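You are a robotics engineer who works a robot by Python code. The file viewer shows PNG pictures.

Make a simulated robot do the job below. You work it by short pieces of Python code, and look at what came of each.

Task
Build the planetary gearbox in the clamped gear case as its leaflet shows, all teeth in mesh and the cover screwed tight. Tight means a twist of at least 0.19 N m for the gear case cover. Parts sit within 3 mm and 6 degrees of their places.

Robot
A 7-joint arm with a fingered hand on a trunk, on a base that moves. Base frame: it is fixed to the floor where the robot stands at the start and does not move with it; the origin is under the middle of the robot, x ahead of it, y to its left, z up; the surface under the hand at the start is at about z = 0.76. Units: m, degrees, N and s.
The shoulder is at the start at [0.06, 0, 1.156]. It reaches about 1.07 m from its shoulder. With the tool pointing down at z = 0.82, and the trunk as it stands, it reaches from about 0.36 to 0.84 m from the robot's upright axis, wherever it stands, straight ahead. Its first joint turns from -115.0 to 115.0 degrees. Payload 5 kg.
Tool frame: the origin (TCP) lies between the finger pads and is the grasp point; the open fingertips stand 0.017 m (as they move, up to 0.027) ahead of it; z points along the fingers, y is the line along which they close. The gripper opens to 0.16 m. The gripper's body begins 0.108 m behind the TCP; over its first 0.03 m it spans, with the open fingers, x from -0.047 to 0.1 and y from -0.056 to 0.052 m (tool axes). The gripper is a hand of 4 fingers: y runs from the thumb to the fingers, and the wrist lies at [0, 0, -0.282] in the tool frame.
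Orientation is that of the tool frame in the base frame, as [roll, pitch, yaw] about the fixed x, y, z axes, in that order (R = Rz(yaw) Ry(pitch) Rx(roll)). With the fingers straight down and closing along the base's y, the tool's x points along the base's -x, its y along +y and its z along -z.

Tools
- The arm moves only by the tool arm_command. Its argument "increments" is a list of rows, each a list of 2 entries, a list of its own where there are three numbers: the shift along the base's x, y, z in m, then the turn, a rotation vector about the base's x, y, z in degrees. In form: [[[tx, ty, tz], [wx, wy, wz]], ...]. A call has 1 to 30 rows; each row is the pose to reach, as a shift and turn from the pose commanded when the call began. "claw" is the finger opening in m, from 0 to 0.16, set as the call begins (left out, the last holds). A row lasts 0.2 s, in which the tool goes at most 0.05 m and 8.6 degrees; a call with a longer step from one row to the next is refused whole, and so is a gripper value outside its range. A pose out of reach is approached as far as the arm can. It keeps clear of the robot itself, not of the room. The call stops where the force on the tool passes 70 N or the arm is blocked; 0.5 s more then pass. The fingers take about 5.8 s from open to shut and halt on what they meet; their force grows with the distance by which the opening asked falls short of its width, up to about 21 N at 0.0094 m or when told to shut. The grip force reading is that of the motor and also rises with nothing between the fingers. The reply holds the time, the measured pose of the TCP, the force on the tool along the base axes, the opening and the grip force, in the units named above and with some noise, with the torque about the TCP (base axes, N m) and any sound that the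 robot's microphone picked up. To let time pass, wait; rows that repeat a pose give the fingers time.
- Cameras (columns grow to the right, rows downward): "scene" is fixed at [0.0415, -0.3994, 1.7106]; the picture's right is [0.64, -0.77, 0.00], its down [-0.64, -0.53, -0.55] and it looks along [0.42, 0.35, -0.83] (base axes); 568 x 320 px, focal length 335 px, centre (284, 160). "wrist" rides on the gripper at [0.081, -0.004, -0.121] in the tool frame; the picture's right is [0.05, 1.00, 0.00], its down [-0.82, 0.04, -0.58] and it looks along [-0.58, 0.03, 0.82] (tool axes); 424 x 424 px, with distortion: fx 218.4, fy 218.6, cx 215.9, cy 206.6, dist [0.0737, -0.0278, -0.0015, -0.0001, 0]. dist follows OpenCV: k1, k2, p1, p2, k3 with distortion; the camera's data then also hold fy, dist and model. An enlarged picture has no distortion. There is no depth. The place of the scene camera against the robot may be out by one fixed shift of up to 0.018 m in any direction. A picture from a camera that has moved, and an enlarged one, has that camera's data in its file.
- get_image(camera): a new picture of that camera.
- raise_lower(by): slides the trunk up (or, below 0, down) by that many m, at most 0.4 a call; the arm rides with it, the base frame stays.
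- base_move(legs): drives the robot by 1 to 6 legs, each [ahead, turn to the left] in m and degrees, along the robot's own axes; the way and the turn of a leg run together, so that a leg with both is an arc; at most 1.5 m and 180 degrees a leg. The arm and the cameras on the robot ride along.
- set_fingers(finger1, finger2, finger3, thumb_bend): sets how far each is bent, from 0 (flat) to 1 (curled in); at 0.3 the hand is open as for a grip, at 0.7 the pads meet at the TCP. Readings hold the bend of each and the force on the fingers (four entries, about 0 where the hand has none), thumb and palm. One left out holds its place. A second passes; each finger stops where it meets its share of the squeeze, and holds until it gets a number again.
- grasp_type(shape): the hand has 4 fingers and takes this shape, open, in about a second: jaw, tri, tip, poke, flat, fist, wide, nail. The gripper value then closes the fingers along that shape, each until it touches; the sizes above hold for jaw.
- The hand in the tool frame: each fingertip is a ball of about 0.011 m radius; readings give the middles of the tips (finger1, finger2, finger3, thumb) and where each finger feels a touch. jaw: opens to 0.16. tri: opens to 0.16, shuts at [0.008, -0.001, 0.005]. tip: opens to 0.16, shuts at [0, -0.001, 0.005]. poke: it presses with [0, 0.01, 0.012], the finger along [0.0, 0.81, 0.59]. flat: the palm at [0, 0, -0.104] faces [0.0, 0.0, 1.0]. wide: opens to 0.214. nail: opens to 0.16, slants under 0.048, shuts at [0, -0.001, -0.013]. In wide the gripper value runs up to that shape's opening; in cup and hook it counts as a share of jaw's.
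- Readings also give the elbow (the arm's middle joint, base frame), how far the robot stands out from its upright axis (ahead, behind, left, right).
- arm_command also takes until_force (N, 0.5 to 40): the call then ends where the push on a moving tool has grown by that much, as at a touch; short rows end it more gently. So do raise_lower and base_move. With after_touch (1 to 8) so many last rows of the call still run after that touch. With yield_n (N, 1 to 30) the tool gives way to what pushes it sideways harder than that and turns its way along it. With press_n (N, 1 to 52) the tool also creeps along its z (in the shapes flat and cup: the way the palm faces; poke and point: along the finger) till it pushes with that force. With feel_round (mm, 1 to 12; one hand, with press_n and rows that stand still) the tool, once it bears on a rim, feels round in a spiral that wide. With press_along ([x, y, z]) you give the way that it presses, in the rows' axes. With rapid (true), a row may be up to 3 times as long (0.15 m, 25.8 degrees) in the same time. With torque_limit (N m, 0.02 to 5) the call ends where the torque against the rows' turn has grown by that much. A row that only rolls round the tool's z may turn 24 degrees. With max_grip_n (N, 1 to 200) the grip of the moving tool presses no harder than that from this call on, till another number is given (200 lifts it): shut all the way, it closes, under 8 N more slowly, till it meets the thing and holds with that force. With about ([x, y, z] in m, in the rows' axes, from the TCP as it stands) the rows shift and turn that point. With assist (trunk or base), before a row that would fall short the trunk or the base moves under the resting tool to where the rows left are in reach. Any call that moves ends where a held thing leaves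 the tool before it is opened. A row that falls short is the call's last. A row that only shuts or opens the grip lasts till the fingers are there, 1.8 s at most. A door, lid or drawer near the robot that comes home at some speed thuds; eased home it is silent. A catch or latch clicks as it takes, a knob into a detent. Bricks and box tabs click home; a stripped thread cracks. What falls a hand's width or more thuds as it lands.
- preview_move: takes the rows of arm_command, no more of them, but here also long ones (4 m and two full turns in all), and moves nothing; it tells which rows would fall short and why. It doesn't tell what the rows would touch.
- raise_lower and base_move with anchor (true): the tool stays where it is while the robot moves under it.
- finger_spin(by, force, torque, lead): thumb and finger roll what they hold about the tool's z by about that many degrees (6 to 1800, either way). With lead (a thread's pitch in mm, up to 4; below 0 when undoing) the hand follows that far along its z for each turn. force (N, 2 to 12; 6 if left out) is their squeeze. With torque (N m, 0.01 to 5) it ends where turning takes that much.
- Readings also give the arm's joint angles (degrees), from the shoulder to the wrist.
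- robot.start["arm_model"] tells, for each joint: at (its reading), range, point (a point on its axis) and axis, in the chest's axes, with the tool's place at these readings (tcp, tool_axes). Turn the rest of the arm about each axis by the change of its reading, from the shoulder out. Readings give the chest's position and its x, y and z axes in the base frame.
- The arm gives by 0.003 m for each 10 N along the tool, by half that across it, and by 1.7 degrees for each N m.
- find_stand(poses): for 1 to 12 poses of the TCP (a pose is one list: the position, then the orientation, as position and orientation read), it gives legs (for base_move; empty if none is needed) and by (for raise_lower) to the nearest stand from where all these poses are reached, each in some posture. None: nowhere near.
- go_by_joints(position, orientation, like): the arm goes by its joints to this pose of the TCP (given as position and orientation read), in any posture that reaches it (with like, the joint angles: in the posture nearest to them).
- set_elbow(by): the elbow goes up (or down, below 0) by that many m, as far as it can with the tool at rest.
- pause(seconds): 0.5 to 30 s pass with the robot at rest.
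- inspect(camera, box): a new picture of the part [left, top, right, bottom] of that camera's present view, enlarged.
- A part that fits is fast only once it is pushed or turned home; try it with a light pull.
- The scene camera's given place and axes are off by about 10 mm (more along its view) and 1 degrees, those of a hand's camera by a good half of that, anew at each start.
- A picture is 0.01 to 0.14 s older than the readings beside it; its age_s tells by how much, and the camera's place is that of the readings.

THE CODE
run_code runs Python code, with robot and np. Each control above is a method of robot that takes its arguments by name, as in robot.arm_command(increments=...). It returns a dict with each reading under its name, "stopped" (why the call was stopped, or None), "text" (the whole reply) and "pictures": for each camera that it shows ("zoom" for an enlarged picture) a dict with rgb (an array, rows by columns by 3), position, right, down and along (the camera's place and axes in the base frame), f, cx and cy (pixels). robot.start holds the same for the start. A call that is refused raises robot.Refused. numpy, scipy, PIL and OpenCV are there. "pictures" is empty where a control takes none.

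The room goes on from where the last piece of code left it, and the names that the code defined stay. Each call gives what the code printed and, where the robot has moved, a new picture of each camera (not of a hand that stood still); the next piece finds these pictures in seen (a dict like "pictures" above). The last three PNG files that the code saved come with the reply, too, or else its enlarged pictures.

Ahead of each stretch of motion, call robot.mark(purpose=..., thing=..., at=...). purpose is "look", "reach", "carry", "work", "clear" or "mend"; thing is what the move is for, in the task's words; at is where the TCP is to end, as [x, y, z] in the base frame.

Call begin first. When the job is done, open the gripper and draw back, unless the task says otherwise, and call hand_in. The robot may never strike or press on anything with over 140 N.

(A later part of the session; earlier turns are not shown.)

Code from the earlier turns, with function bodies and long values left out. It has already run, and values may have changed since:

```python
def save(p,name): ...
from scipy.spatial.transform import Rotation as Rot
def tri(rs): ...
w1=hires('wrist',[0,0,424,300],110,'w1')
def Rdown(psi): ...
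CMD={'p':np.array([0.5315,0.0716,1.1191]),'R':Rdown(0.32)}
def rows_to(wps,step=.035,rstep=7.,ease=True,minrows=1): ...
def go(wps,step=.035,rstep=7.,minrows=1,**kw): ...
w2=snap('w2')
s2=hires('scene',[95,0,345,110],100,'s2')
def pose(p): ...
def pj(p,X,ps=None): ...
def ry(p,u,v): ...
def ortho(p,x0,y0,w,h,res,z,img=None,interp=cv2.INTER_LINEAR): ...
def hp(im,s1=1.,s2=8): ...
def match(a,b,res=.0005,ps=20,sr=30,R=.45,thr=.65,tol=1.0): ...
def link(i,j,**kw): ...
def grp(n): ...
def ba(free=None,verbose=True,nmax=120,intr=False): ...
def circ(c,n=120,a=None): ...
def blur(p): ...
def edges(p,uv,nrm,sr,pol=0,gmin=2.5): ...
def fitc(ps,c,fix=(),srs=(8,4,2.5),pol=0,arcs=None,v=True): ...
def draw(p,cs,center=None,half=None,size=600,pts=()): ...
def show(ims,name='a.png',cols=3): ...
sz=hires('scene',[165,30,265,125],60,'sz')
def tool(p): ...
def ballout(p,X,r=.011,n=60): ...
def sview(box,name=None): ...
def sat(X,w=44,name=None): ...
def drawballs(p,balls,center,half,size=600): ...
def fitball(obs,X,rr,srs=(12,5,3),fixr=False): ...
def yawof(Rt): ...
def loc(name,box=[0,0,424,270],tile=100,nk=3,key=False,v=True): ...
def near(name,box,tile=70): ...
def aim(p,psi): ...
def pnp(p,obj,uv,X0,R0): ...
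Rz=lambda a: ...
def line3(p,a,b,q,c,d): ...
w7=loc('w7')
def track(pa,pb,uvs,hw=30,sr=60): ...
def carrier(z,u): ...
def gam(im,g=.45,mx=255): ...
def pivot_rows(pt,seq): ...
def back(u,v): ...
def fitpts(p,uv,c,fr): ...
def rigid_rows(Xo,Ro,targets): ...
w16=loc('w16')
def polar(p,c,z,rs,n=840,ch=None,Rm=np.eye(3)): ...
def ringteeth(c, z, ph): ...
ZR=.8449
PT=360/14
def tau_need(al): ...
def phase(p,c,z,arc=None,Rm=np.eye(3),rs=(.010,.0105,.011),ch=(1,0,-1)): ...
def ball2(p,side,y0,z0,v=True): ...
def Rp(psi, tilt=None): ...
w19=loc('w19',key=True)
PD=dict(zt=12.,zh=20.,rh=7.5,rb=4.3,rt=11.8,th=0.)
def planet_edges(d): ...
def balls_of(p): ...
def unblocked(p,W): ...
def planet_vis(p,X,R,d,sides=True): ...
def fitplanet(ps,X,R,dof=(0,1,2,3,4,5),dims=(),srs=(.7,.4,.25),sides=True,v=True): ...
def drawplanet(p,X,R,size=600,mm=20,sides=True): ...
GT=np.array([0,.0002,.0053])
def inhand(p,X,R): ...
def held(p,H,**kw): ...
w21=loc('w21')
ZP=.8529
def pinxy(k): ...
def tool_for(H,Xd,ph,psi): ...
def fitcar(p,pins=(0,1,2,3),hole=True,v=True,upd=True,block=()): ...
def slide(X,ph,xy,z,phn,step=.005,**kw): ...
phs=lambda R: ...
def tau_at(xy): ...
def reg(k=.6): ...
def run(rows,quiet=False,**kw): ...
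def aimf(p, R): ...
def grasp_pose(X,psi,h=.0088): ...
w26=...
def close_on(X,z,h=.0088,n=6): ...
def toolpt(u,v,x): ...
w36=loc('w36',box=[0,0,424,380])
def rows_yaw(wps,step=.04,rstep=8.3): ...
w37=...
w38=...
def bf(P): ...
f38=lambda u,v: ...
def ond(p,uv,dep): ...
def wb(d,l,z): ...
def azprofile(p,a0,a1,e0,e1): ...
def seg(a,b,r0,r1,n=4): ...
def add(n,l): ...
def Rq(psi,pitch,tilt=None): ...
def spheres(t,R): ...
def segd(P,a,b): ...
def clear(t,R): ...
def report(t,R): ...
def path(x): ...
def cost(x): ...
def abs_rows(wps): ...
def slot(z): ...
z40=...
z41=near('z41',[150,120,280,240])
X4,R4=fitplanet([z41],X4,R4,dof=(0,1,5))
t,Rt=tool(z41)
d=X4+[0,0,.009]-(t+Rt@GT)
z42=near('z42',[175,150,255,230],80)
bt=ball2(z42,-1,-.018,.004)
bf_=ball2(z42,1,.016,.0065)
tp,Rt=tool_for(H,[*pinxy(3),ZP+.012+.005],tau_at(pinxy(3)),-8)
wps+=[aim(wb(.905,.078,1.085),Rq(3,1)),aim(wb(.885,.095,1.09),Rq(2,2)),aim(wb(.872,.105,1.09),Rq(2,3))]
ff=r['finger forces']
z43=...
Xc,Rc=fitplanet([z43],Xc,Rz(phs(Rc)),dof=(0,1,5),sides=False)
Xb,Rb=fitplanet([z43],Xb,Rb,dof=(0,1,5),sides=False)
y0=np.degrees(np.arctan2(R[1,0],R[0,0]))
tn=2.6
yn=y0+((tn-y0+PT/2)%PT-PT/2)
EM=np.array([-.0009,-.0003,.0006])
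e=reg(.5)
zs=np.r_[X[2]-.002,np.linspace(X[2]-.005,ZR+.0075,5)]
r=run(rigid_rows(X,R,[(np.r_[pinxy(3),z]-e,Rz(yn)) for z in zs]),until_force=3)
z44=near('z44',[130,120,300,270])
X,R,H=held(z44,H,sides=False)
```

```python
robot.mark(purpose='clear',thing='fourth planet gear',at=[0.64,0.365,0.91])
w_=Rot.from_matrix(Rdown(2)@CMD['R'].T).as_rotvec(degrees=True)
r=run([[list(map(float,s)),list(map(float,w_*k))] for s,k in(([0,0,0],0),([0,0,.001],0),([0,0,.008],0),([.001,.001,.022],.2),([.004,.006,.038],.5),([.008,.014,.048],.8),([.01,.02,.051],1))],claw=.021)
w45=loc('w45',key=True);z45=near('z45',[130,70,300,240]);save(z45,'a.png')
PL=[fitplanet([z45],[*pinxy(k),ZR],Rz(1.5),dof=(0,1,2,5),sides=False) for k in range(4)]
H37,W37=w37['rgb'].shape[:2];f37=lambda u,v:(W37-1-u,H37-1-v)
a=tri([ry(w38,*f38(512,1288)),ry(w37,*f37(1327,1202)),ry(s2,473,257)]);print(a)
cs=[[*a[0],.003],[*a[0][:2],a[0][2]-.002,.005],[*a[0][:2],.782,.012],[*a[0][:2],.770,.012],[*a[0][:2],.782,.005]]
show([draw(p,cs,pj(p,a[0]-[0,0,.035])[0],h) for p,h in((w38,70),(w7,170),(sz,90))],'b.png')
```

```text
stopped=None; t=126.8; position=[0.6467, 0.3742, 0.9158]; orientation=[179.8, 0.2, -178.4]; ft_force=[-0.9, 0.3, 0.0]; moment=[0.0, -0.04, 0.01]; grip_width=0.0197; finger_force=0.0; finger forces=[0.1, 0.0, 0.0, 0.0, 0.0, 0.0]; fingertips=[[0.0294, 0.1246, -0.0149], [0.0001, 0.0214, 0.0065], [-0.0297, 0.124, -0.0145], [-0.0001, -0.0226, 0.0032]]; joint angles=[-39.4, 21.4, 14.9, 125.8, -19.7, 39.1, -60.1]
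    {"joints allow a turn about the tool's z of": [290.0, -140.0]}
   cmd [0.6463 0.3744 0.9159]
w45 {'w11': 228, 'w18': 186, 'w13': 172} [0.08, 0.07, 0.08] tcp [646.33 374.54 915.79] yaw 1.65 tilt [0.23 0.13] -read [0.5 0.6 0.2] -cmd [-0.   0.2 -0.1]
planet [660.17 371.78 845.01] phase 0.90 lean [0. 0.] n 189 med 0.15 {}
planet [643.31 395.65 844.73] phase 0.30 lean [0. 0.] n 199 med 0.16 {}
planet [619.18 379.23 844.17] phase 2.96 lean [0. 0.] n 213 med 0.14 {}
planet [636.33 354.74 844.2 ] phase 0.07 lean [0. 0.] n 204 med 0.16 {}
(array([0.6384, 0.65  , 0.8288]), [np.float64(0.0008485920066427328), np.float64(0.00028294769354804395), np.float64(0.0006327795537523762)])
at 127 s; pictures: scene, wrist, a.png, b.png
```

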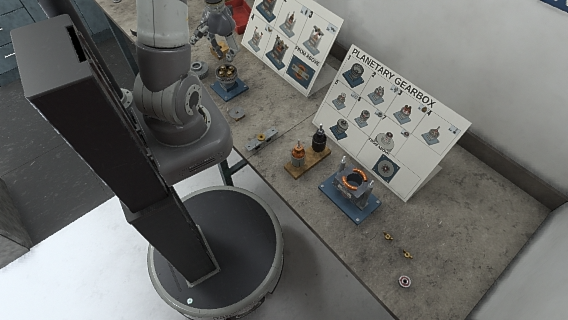

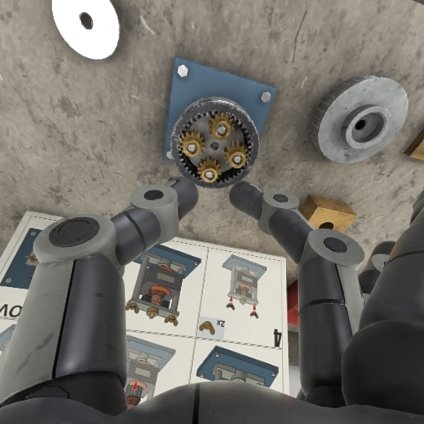

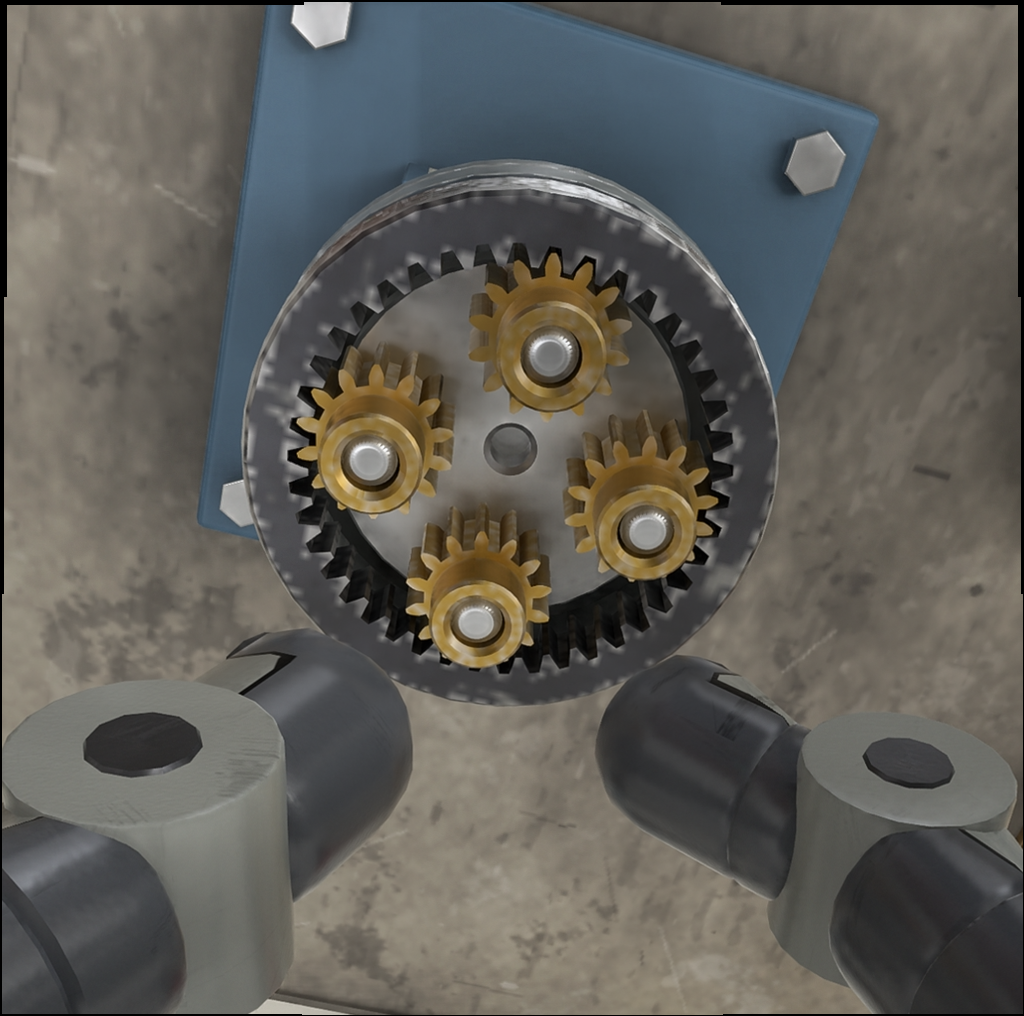

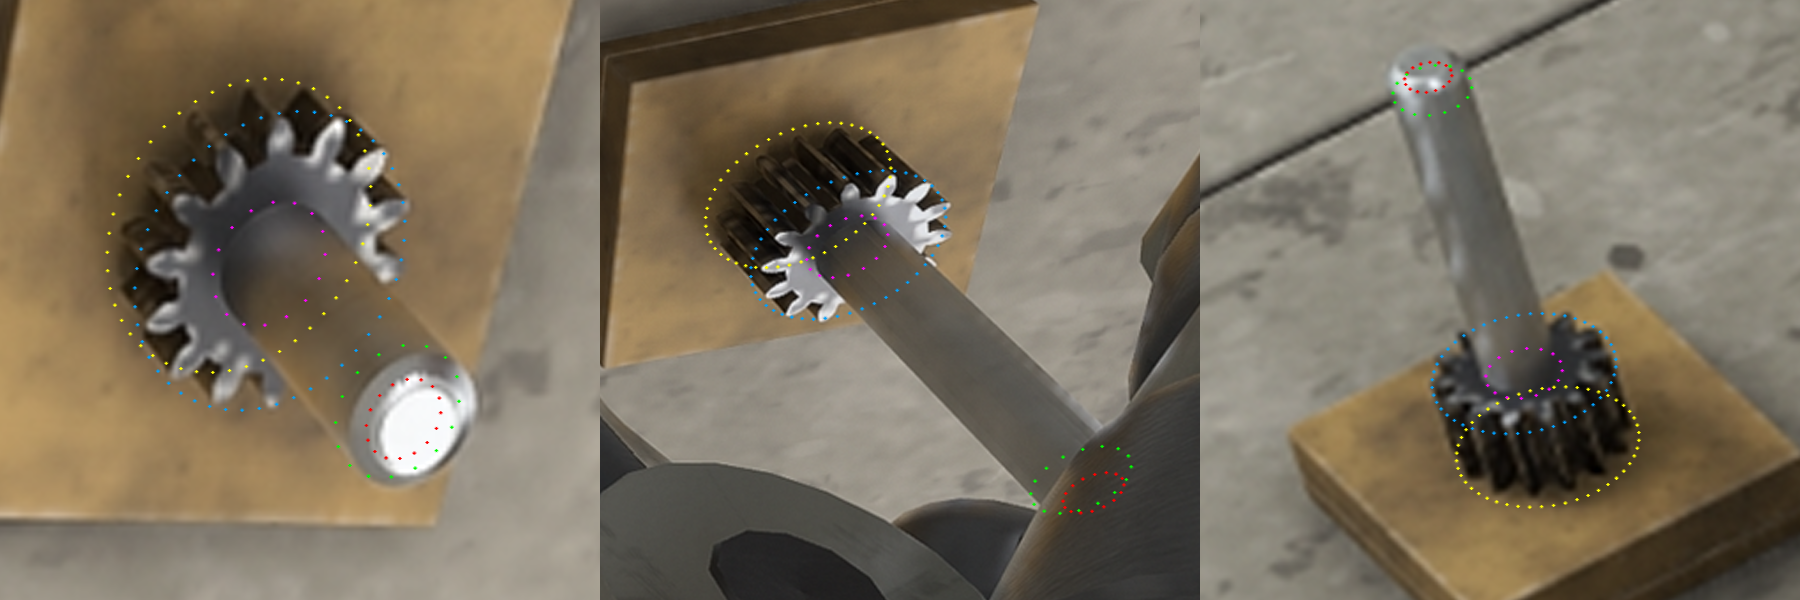

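```python
planet_edges0,planet_vis0,PD0=planet_edges,planet_vis,dict(PD)
def sun_edges(d):
    P,T,K,N=planet_edges0(d);m=K>=2;P,T,K,N=[list(a[m]) for a in(P*1e3,T,K,N)]
    for a in np.radians(np.arange(0,360,4.)):
        e=np.array([np.cos(a),np.sin(a),0]);t=np.array([-e[1],e[0],0])
        P.append(e*d['rs']+[0,0,d['zs']]);T.append(t);K.append(0);N.append(e)
        for z in np.linspace(3,44,9): P.append(e*d['rs']+[0,0,z]);T.append([0,0,1.]);K.append(5);N.append(e)
    return np.array(P)*1e-3,np.array(T),np.array(K),np.array(N)
def sun_vis(p,X,R,d,sides=True):
    P,T,K,N=sun_edges(d);v=R.T@(pose(p)[0]-X);L=np.linalg.norm(v[:2]);v/=np.linalg.norm(v);vh=np.r_[v[:2]/np.linalg.norm(v[:2]),0];c=N@vh
    ok=np.ones(len(P),bool);ok[K==0]=c[K==0]<0;ok[K==5]=abs(c[K==5]-.005/L)<.07
    for z in np.linspace(0,.047,30): ok[K==2]&=np.linalg.norm((P+v*z/v[2])[K==2,:2],axis=1)>.0056
    ok[K==3]=sides&(c[K==3]>.55);ok[K==4]=sides&(abs(c[K==4])<.22)
    return ok&unblocked(p,X+P@R.T)
def use(which):
    global planet_edges,planet_vis
    planet_edges,planet_vis=(sun_edges,sun_vis) if which=='sun' else (planet_edges0,planet_vis0)
PD.update(rs=5.,zs=46.5);use('sun')
g=np.array([.6384,.6503,.782]);ph=phase(w38,g,.782,ch=(1,1,1));print(ph,phase(w7,g,.782,ch=(1,1,1)))
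XS,RS=fitplanet([w38,w7,w37],g,Rz(ph[0]),dof=(0,1,2,5),srs=(1,.6,.4))
XS,RS=fitplanet([w38,w7,w37],XS,RS,dims=('zs','rs'))
show([drawplanet(p,XS,RS,500,35) for p in(w38,w7,w37)],'b.png')
Rg=Rp(15,4.6);tp=XS+RS@[0,0,.027]-Rg@GT
robot.mark(purpose='reach',thing='sun gear shaft',at=list(map(float,tp)))
r=go([aimf([.64,.60,.905],Rp(12,4)),aimf(tp+[0,-.004,.062],Rg),aimf(tp+[0,0,.04],Rg),aimf(tp,Rg)],step=.03,claw=.024)
w46=loc('w46');z46=near('z46',[150,120,280,250]);save(z46,'a.png')
XS,RS=fitplanet([z46,w7,w38],XS,RS,dims=('zs','rs','zt'));fitplanet([z46],XS,RS)
t,Rt=tool(z46);print(Rt.T@(XS+RS@[0,0,.027]-t)-GT)
```

```text
(np.float64(12.978076016497017), np.float64(66.91415367302275)) (np.float64(10.768827216950195), np.float64(35.45528011541828))
planet [637.98 649.87 783.38] phase 15.51 lean [0. 0.] n 528 med 0.22 {}
planet [637.96 649.91 783.36] phase 15.55 lean [ 0.29 -0.41] n 528 med 0.27 {'zs': 45.63, 'rs': 5.0}
stopped=None; t=130.1; position=[0.6377, 0.6486, 0.8147]; orientation=[175.3, 0.2, -165.5]; ft_force=[0.6, 0.4, -0.3]; moment=[0.0, -0.03, -0.02]; grip_width=0.0245; finger_force=0.1; finger forces=[0.0, 0.0, 0.0, 0.0, 0.0, 0.0]; fingertips=[[0.0294, 0.1246, -0.0149], [0.0007, 0.0222, 0.006], [-0.0297, 0.124, -0.0145], [0.0003, -0.0234, 0.0044]]; joint angles=[-60.9, 51.1, 17.7, 91.4, -28.0, 42.9, -50.1]
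    {"joints allow a turn about the tool's z of": [280.0, -140.0]}
   cmd [0.6392 0.6494 0.815 ]
w46 {'w3': 72, 'w10': 22, 'w6': 49} [0.09, 0.1, 0.1] tcp [637.89 648.91 814.93] yaw 14.47 tilt [-0.9   4.57] -read [ 0.6 -0.1 -0.3] -cmd [-1.3 -0.5 -0.1]
planet [637.96 649.85 783.38] phase 15.56 lean [0.06 0.04] n 547 med 0.27 {'zs': 45.99, 'rs': 5.03, 'zt': 11.85}
planet [637.9  649.81 783.51] phase 15.55 lean [0.05 0.08] n 197 med 0.32 {}
[-0.0003  0.0003 -0.0007]
at 130 s; pictures: scene, wrist, b.png, a.png
```

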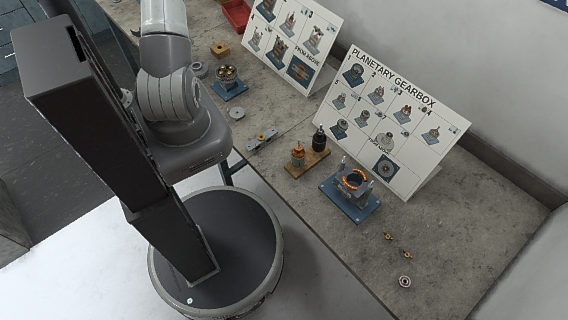

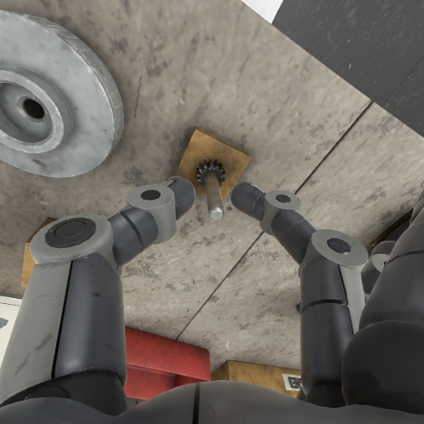

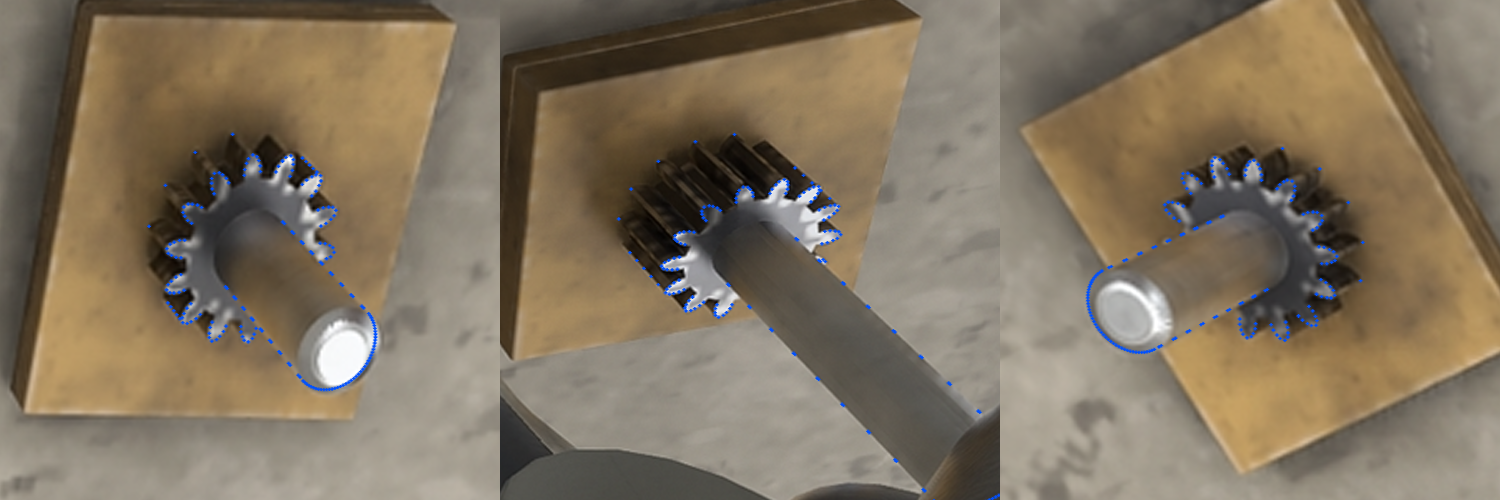

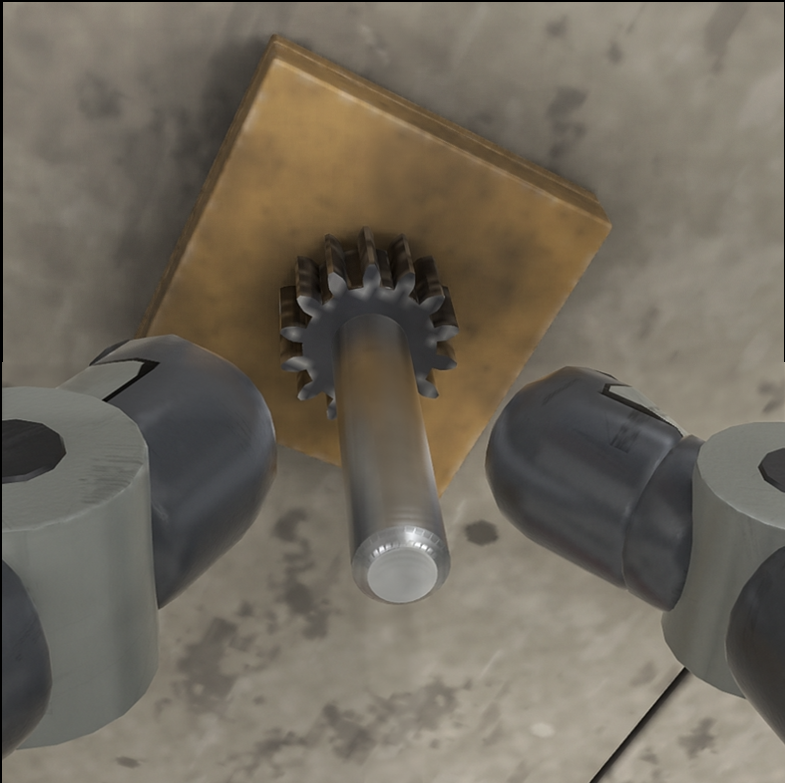

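```python
d=XS+RS@[0,0,.027]-(t+Rt@GT)
r=run([[list(map(float,d*.8)),[0,0,0]]]*3,claw=0,max_grip_n=9)
w47=loc('w47');z47=near('z47',[150,120,280,250]);save(z47,'a.png')
X,R=fitplanet([z47],XS,RS);H=inhand(z47,X,R);print(H[0])
ff=r['finger forces']
if min(ff[1],ff[4])>3:
    robot.mark(purpose='carry',thing='sun gear shaft',at=[.64,.3755,.877])
    r=run([[[0,0,z],[0,0,0]] for z in(.002,.006,.011,.019,.03,.038)])
    w48=loc('w48');z48=near('z48',[150,100,280,250]);save(z48,'b.png')
    X,R,H=held(z48,H)
    s48=sat(X,36);show([draw(s48,[[*(X-R[:,2]*dz),rr] for dz,rr in((.012,.012),(.019,.003))],pj(s48,X)[0],120,700)],'c.png')
```

```text
stopped=None; t=131.9; position=[0.6392, 0.6486, 0.8163]; orientation=[175.3, 0.2, -165.5]; ft_force=[-0.7, -0.1, 0.7]; moment=[0.01, 0.03, -0.03]; grip_width=0.0078; finger_force=9.2; finger forces=[0.0, 7.2, 0.0, 0.1, 7.2, 0.0]; fingertips=[[0.0303, 0.1079, -0.002], [-0.0003, 0.0123, 0.0068], [-0.0297, 0.1062, 0.0004], [0.0003, -0.0163, 0.0026]]; joint angles=[-60.9, 51.2, 17.7, 91.2, -28.0, 43.0, -50.3]
    {'mean force': [0.27, 0.23, 0.56], 'touch': [None, [0.0012, 0.0042, 0.0053], None, [0.0009, -0.0054, 0.0038]], "joints allow a turn about the tool's z of": [280.0, -140.0]}
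   cmd [0.6393 0.6497 0.8156]
w47 {'w3': 67, 'w10': 28, 'w6': 51} [0.08, 0.09, 0.09] tcp [638.86 649.11 814.97] yaw 14.47 tilt [-0.88  4.58] -read [-0.3 -0.1 -0.5] -cmd [-0.5 -0.6 -0.6]
planet [637.85 649.04 784.23] phase 14.32 lean [-0.43  0.04] n 131 med 0.44 {}
[ 0.0012 -0.0023  0.0306]
stopped=None; t=133.5; position=[0.6379, 0.6487, 0.8548]; orientation=[175.2, 0.2, -165.5]; ft_force=[-0.3, -0.2, -0.1]; moment=[0.03, -0.01, 0.02]; grip_width=0.0078; finger_force=9.6; finger forces=[0.1, 7.3, 0.0, 0.0, 7.3, 0.1]; fingertips=[[0.0301, 0.1028, 0.002], [-0.0003, 0.0123, 0.0068], [-0.0301, 0.1051, -0.0001], [0.0003, -0.0163, 0.0026]]; joint angles=[-60.0, 47.2, 18.8, 91.9, -28.0, 46.9, -51.9]
    {'touch': [None, [0.0005, 0.004, 0.0059], None, [0.001, -0.0059, 0.0043]], "joints allow a turn about the tool's z of": [270.0, -140.0]}
   cmd [0.6393 0.6497 0.8536]
w48 {'w3': 120, 'w38': 149, 'w10': 83} [0.08, 0.07, 0.08] tcp [638.76 648.89 854.54] yaw 14.47 tilt [-0.88  4.59] -read [ 0.2  0.  -0.5] -cmd [-0.6 -0.8  0.9]
planet [637.87 648.89 823.49] phase 14.37 lean [ 0.04 -0.79] n 134 med 0.37 {}
   in hand [ 1.02 -2.31 30.96] turned [-0.9   0.25 -0.03]
at 134 s; pictures: scene, wrist, a.png, b.png, c.png
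```

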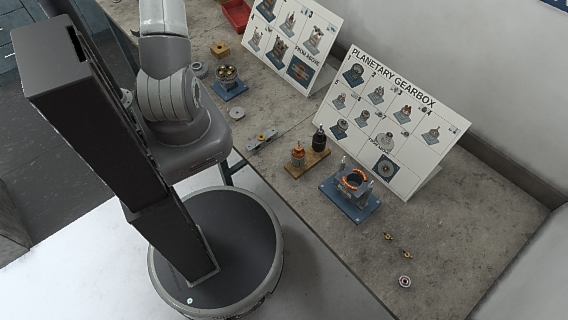

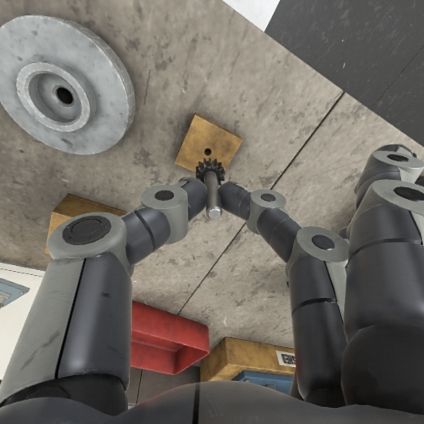

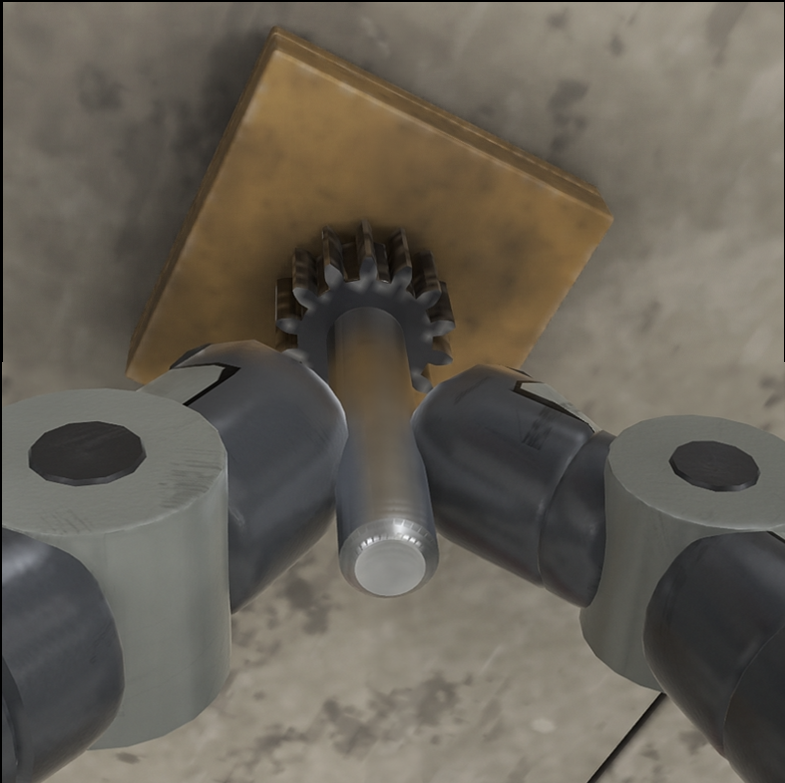

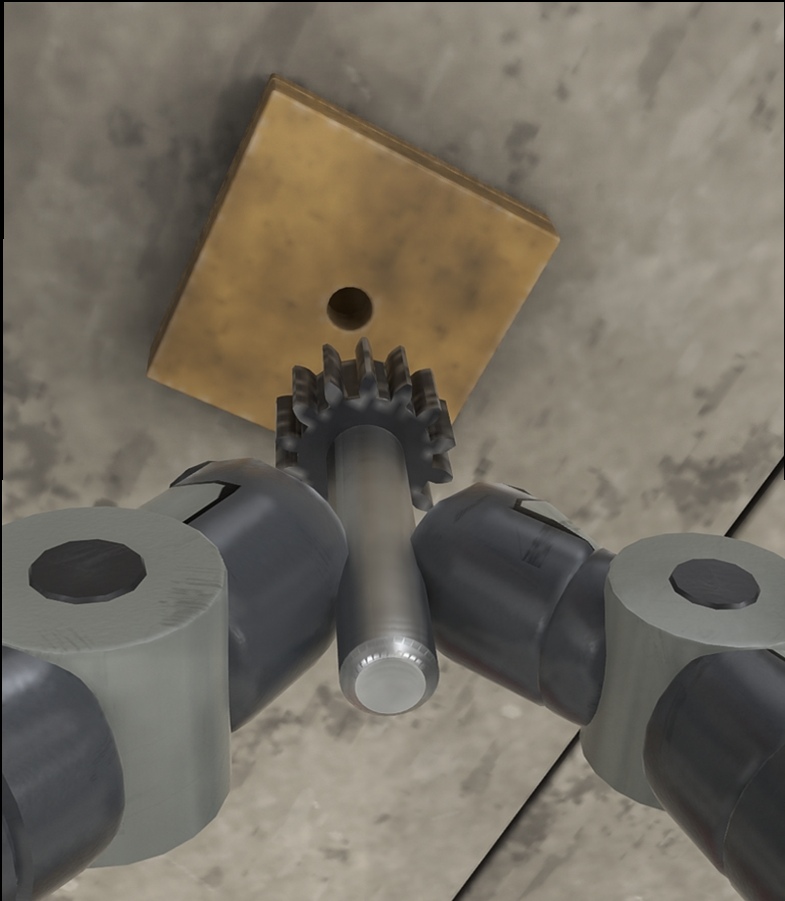

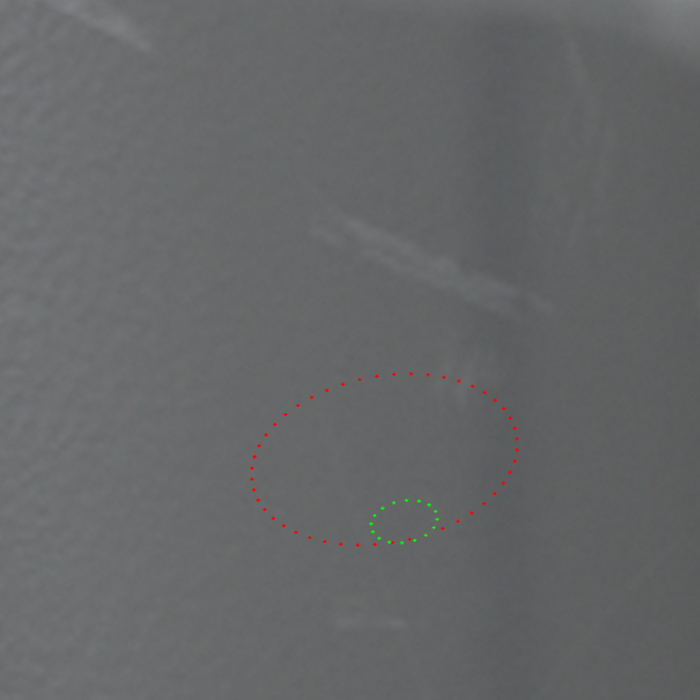

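```python
SC=np.array([.63975,.37545]);SPH=17.57
tp,Rt=tool_for(H,[*SC,.869],SPH,12);print(tp,yawof(Rt))
r=go([aimf([.639,.625,.885],Rt),aimf([.640,.47,.925],Rt),aimf(tp+[0,.012,.025],Rt),aimf(tp+[0,0,.014],Rt),aimf(tp,Rt)],step=.028)
w49=loc('w49');z49=near('z49',[140,110,290,250]);save(z49,'a.png')
X,R,H=held(z49,H);print('off',(X[:2]-SC)*1e3)
s49=sat(X,40);fitplanet([z49,s49],X,R);show([drawplanet(s49,X,R,700,45),drawplanet(z49,X,R,700,45)],'b.png')
```

```text
[0.6406 0.3759 0.9   ] 17.652135095158464
stopped=None; t=136.8; position=[0.6407, 0.3742, 0.9002]; orientation=[176.0, 0.2, -162.8]; ft_force=[-0.1, -0.3, -0.5]; moment=[-0.01, 0.01, -0.01]; grip_width=0.0078; finger_force=8.4; finger forces=[0.1, 7.3, 0.0, 0.0, 7.3, 0.0]; fingertips=[[0.0301, 0.1028, 0.002], [-0.0003, 0.0123, 0.0068], [-0.0301, 0.1051, -0.0001], [0.0003, -0.0163, 0.0026]]; joint angles=[-30.5, 23.5, 22.4, 127.6, -18.7, 34.4, -76.1]
    {'touch': [None, [0.0009, 0.0049, 0.004], None, [0.0012, -0.0055, 0.004]], "joints allow a turn about the tool's z of": [320.0, -130.0]}
   cmd [0.6415 0.3762 0.8994]
w49 {'w18': 143, 'w11': 278, 'w45': 233} [0.09, 0.07, 0.08] tcp [641.42 375.07 899.59] yaw 17.21 tilt [-0.91  3.87] -read [ 0.7  1.  -0.6] -cmd [-0.1 -1.2  0.1]
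planet [640.61 374.65 868.65] phase 17.19 lean [-0.17 -0.09] n 138 med 0.33 {}
   in hand [ 1.06 -2.3  30.85] turned [ 0.04 -0.04 -0.08]
off [ 0.8558 -0.798 ]
planet [640.77 374.73 868.27] phase 17.10 lean [ 0.02 -0.01] n 280 med 0.47 {}
at 137 s; pictures: scene, wrist, a.png, b.png
```

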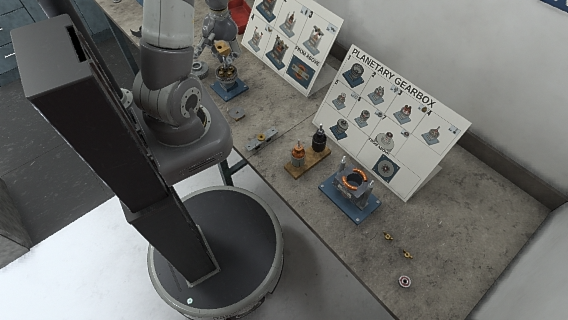

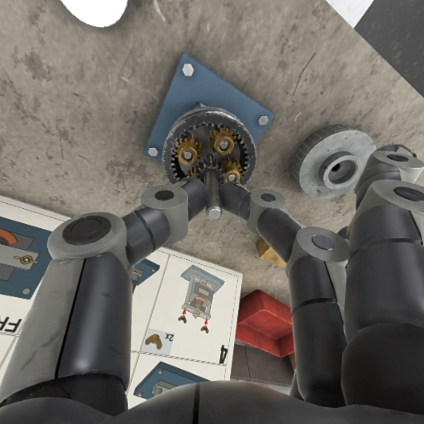

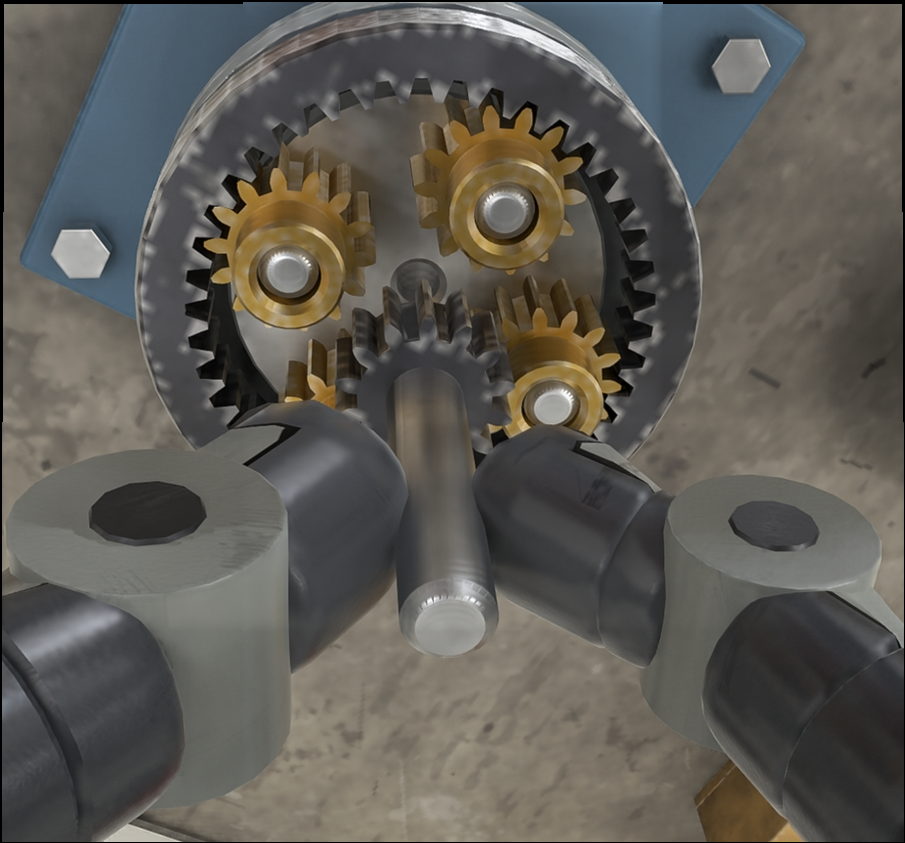

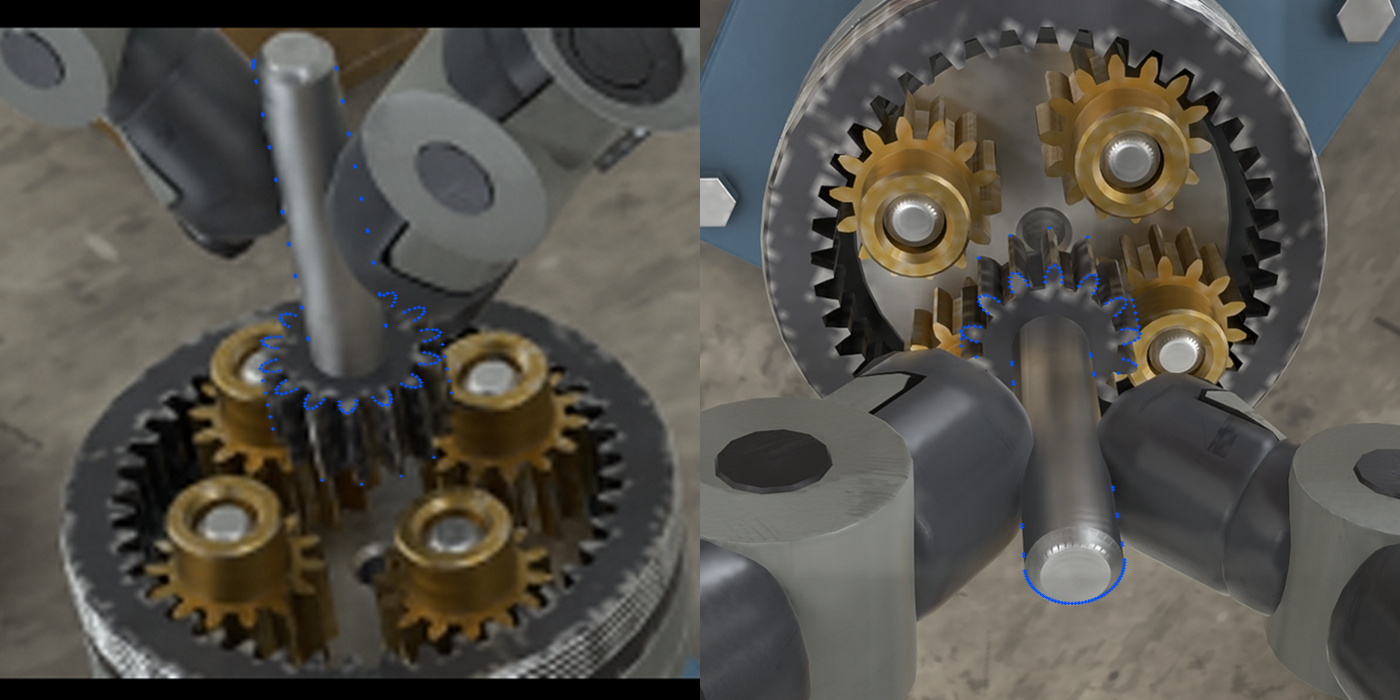

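```python
X=X+[.0001,.00005,-.0002]
r=slide(X+reg(.6),phs(R),SC,ZR+.012+.0015,SPH,step=.004)
w50=loc('w50');z50=near('z50',[140,110,290,250]);save(z50,'a.png')
X,R,H=held(z50,H);print('off',(X[:2]-SC)*1e3)
s50=sat(X,40);fitplanet([z50,s50],X,R)
```

```text
stopped=None; t=137.8; position=[0.6412, 0.3764, 0.8897]; orientation=[176.0, 0.1, -162.2]; ft_force=[0.1, 0.5, -1.1]; moment=[0.0, -0.01, 0.01]; grip_width=0.0072; finger_force=8.9; finger forces=[0.1, 6.9, 0.1, 0.0, 6.6, 0.0]; fingertips=[[0.0298, 0.1061, -0.0008], [0.0003, 0.0131, 0.0058], [-0.0301, 0.1051, -0.0001], [0.0003, -0.0163, 0.0026]]; joint angles=[-31.2, 24.9, 21.8, 127.7, -19.3, 32.8, -75.2]
    {'touch': [None, [0.0004, 0.005, 0.0056], None, [0.001, -0.0049, 0.0035]], "joints allow a turn about the tool's z of": [320.0, -130.0]}
   cmd [0.641  0.3765 0.8891]
w50 {'w18': 138, 'w11': 262, 'w13': 209} [0.09, 0.07, 0.07] tcp [640.15 375.72 889.5 ] yaw 17.72 tilt [-0.94  3.83] -read [-0.4  0.1 -0.8] -cmd [-0.9 -0.7  0.4]
planet [639.3  375.06 858.5 ] phase 17.57 lean [-0.3   0.81] n 146 med 0.30 {}
   in hand [ 1.15 -2.5  30.9 ] turned [0.86 0.13 0.14]
off [-0.4516 -0.3871]
planet [639.5  375.16 858.05] phase 17.52 lean [-0.07  0.88] n 295 med 0.39 {}
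at 138 s; pictures: scene, wrist, a.png
```

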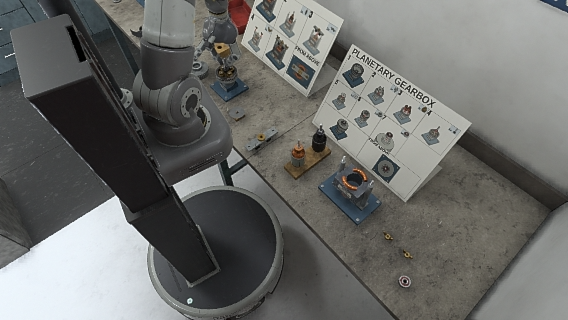

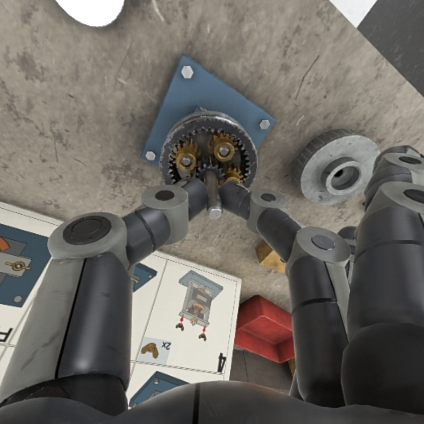

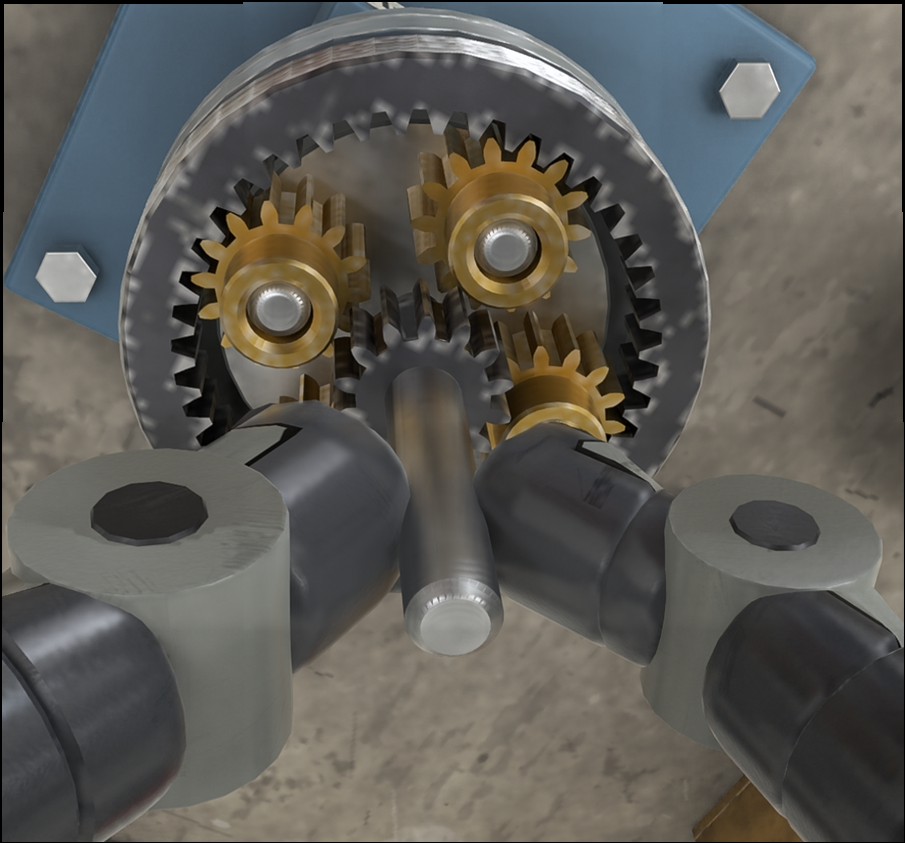

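```python
X=X+[.0001,.00005,-.0002]
y0=np.degrees(np.arctan2(R[1,0],R[0,0]));yn=y0+((SPH-y0+PT/2)%PT-PT/2)
zs=np.r_[X[2]-.0003,X[2]-.002,np.linspace(X[2]-.005,ZR-.0003,4)]
r=run(rigid_rows(X,R,[(np.r_[SC,z],Rz(yn)) for z in zs]),until_force=3)
w51=loc('w51');z51=near('z51',[140,110,290,250]);save(z51,'a.png')
X,R,H=held(z51,H,sides=False);print('off',(X[:2]-SC)*1e3)
s51=sat(X,40);show([drawplanet(s51,X,R,700,45)],'b.png')
```

```text
stopped=None; t=139.4; position=[0.641, 0.3767, 0.8774]; orientation=[175.1, 0.2, -162.3]; ft_force=[-0.3, -0.9, -0.5]; moment=[0.02, -0.01, 0.04]; grip_width=0.0072; finger_force=9.3; finger forces=[0.0, 6.9, 0.0, 0.0, 6.8, 0.0]; fingertips=[[0.0298, 0.1061, -0.0008], [0.0003, 0.0131, 0.0058], [-0.0301, 0.1051, -0.0001], [0.0003, -0.0163, 0.0026]]; joint angles=[-30.6, 26.8, 21.8, 127.8, -18.8, 30.2, -75.1]
    {'touch': [None, [0.0008, 0.0055, 0.0049], None, [0.0008, -0.0058, 0.0046]], "joints allow a turn about the tool's z of": [320.0, -130.0]}
   cmd [0.6415 0.3764 0.8754]
w51 {'w18': 123, 'w11': 240, 'w13': 210} [0.08, 0.08, 0.08] tcp [641.53 375.93 876.39] yaw 17.71 tilt [-1.11  4.78] -read [ 0.5 -0.2 -0.9] -cmd [-0.  -0.4  1. ]
planet [639.96 375.49 845.45] phase 17.57 lean [1.27 0.54] n 133 med 0.24 {}
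   in hand [ 1.84 -2.57 30.83] turned [0.23 1.53 0.11]
off [0.2056 0.0446]
at 139 s; pictures: scene, wrist, a.png, b.png
```

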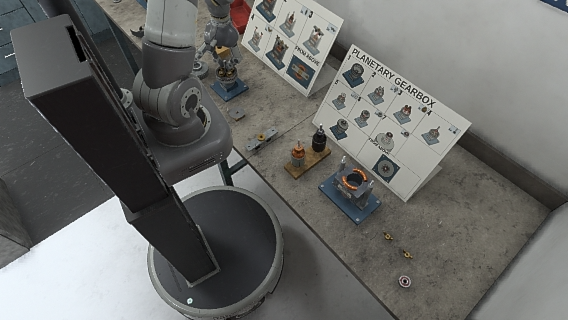

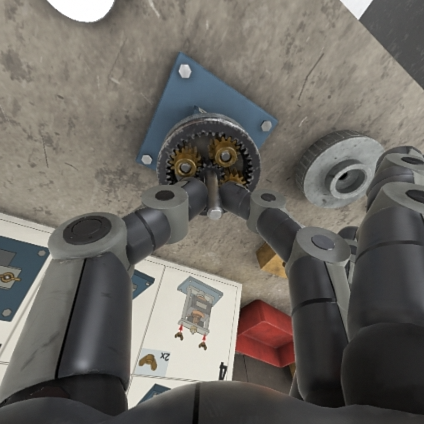

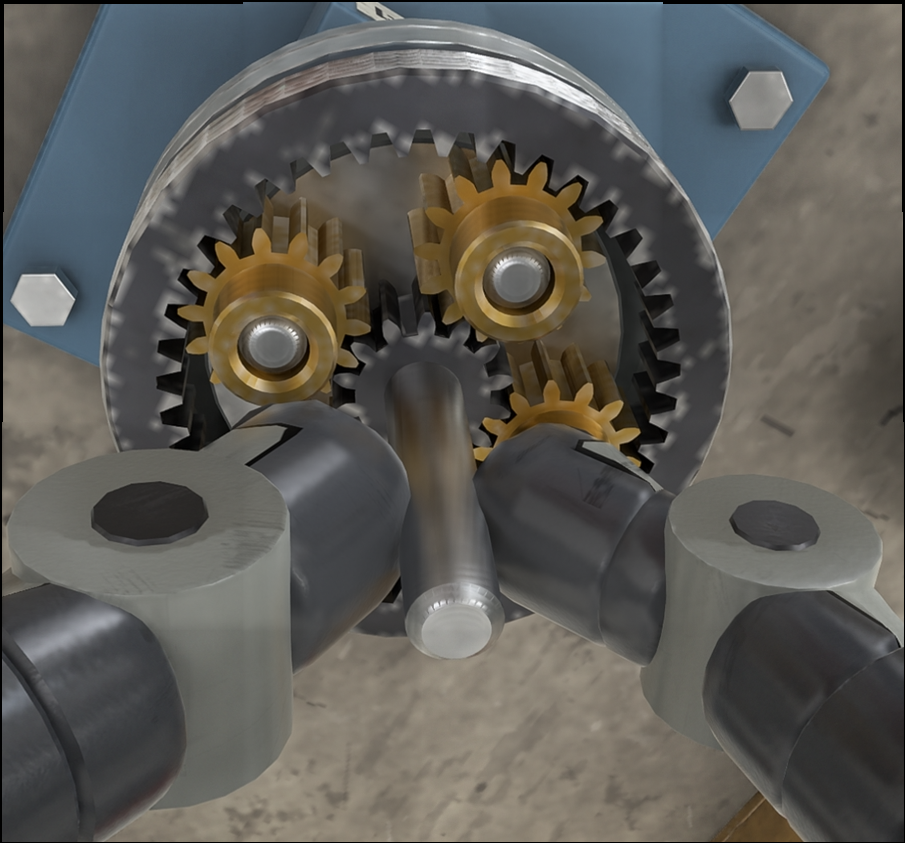

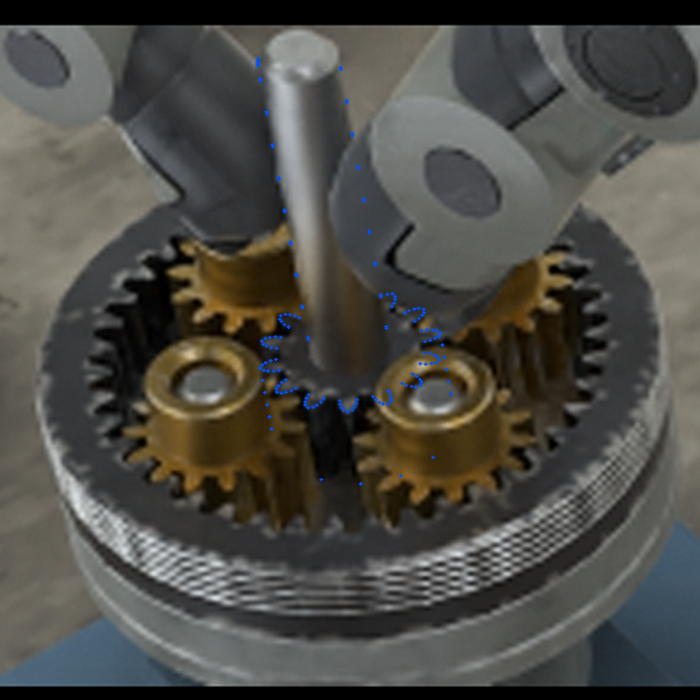

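```python
robot.mark(purpose='work',thing='sun gear shaft',at=[.6407,.3756,.875])
r=run([[[-.0006,-.0003,-.0012],[0,0,0]]])
robot.mark(purpose='clear',thing='sun gear shaft',at=[.64,.375,.925])
r=run([[[0,0,z],[0,0,0]] for z in(0,0,.004,.016,.032,.045,.05)],claw=.04)
w52=loc('w52');z52=near('z52',[140,80,290,230]);save(z52,'a.png')
XS,RS=fitplanet([z52],[*SC,ZR],R,sides=False)
sw=sat([.558,.254,.77],36,'sw')
WA=fitc([w1,w2,w19,w21,w16,w45,sw],[.5579,.2542,.7765,.0275],srs=(10,5,3))
WH=fitc([w1,w2,w19,w21,w16,w45,sw],[*WA[:3],.0058],srs=(5,3,2))
cs=[WA,WH,WA-[0,0,.002,0]]
show([draw(p,cs) for p in(sw,w19,w36,w26,w1,w2)],'b.png')
```

```text
stopped=None; t=139.9; position=[0.6397, 0.3757, 0.875]; orientation=[175.1, 0.4, -162.4]; ft_force=[1.1, -0.7, 3.7]; moment=[-0.02, 0.03, -0.01]; grip_width=0.0072; finger_force=8.5; finger forces=[0.0, 7.5, 0.0, 0.0, 7.4, 0.0]; fingertips=[[0.0298, 0.1061, -0.0008], [0.0003, 0.0131, 0.0058], [-0.0301, 0.1051, -0.0001], [0.0003, -0.0163, 0.0026]]; joint angles=[-30.7, 26.8, 21.7, 128.0, -18.8, 29.8, -74.9]
    {'touch': [None, [0.0002, 0.0049, 0.0044], None, [0.0007, -0.0056, 0.0045]], "joints allow a turn about the tool's z of": [320.0, -130.0]}
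   cmd [0.6409 0.3761 0.8742]
stopped=None; t=142.7; position=[0.6405, 0.3736, 0.9261]; orientation=[175.0, 0.4, -162.4]; ft_force=[0.0, 0.7, 1.3]; moment=[-0.04, 0.04, -0.01]; grip_width=0.0401; finger_force=0.0; finger forces=[0.0, 0.0, 0.0, 0.1, 0.0, 0.0]; fingertips=[[0.0303, 0.1239, -0.0159], [0.0006, 0.0299, 0.0056], [-0.0299, 0.1253, -0.0153], [-0.0001, -0.0322, 0.0038]]; joint angles=[-27.0, 20.2, 25.5, 127.6, -16.9, 37.9, -80.2]
    {"joints allow a turn about the tool's z of": [310.0, -120.0]}
   cmd [0.6409 0.3761 0.9242]
w52 {'w45': 248, 'w18': 155, 'w11': 301} [0.08, 0.08, 0.07] tcp [640.1  374.63 925.6 ] yaw 17.69 tilt [-0.99  4.81] -read [ 0.1  1.  -0.3] -cmd [-0.8 -1.4  1.4]
planet [639.58 375.52 844.96] phase 17.10 lean [0.28 0.16] n 184 med 0.15 {}
circle [558.5  254.8  776.36  27.46] n 769 med 0.26
circle [558.54 254.88 776.56   6.09] n 808 med 0.15
at 143 s; pictures: scene, wrist, a.png, b.png
```

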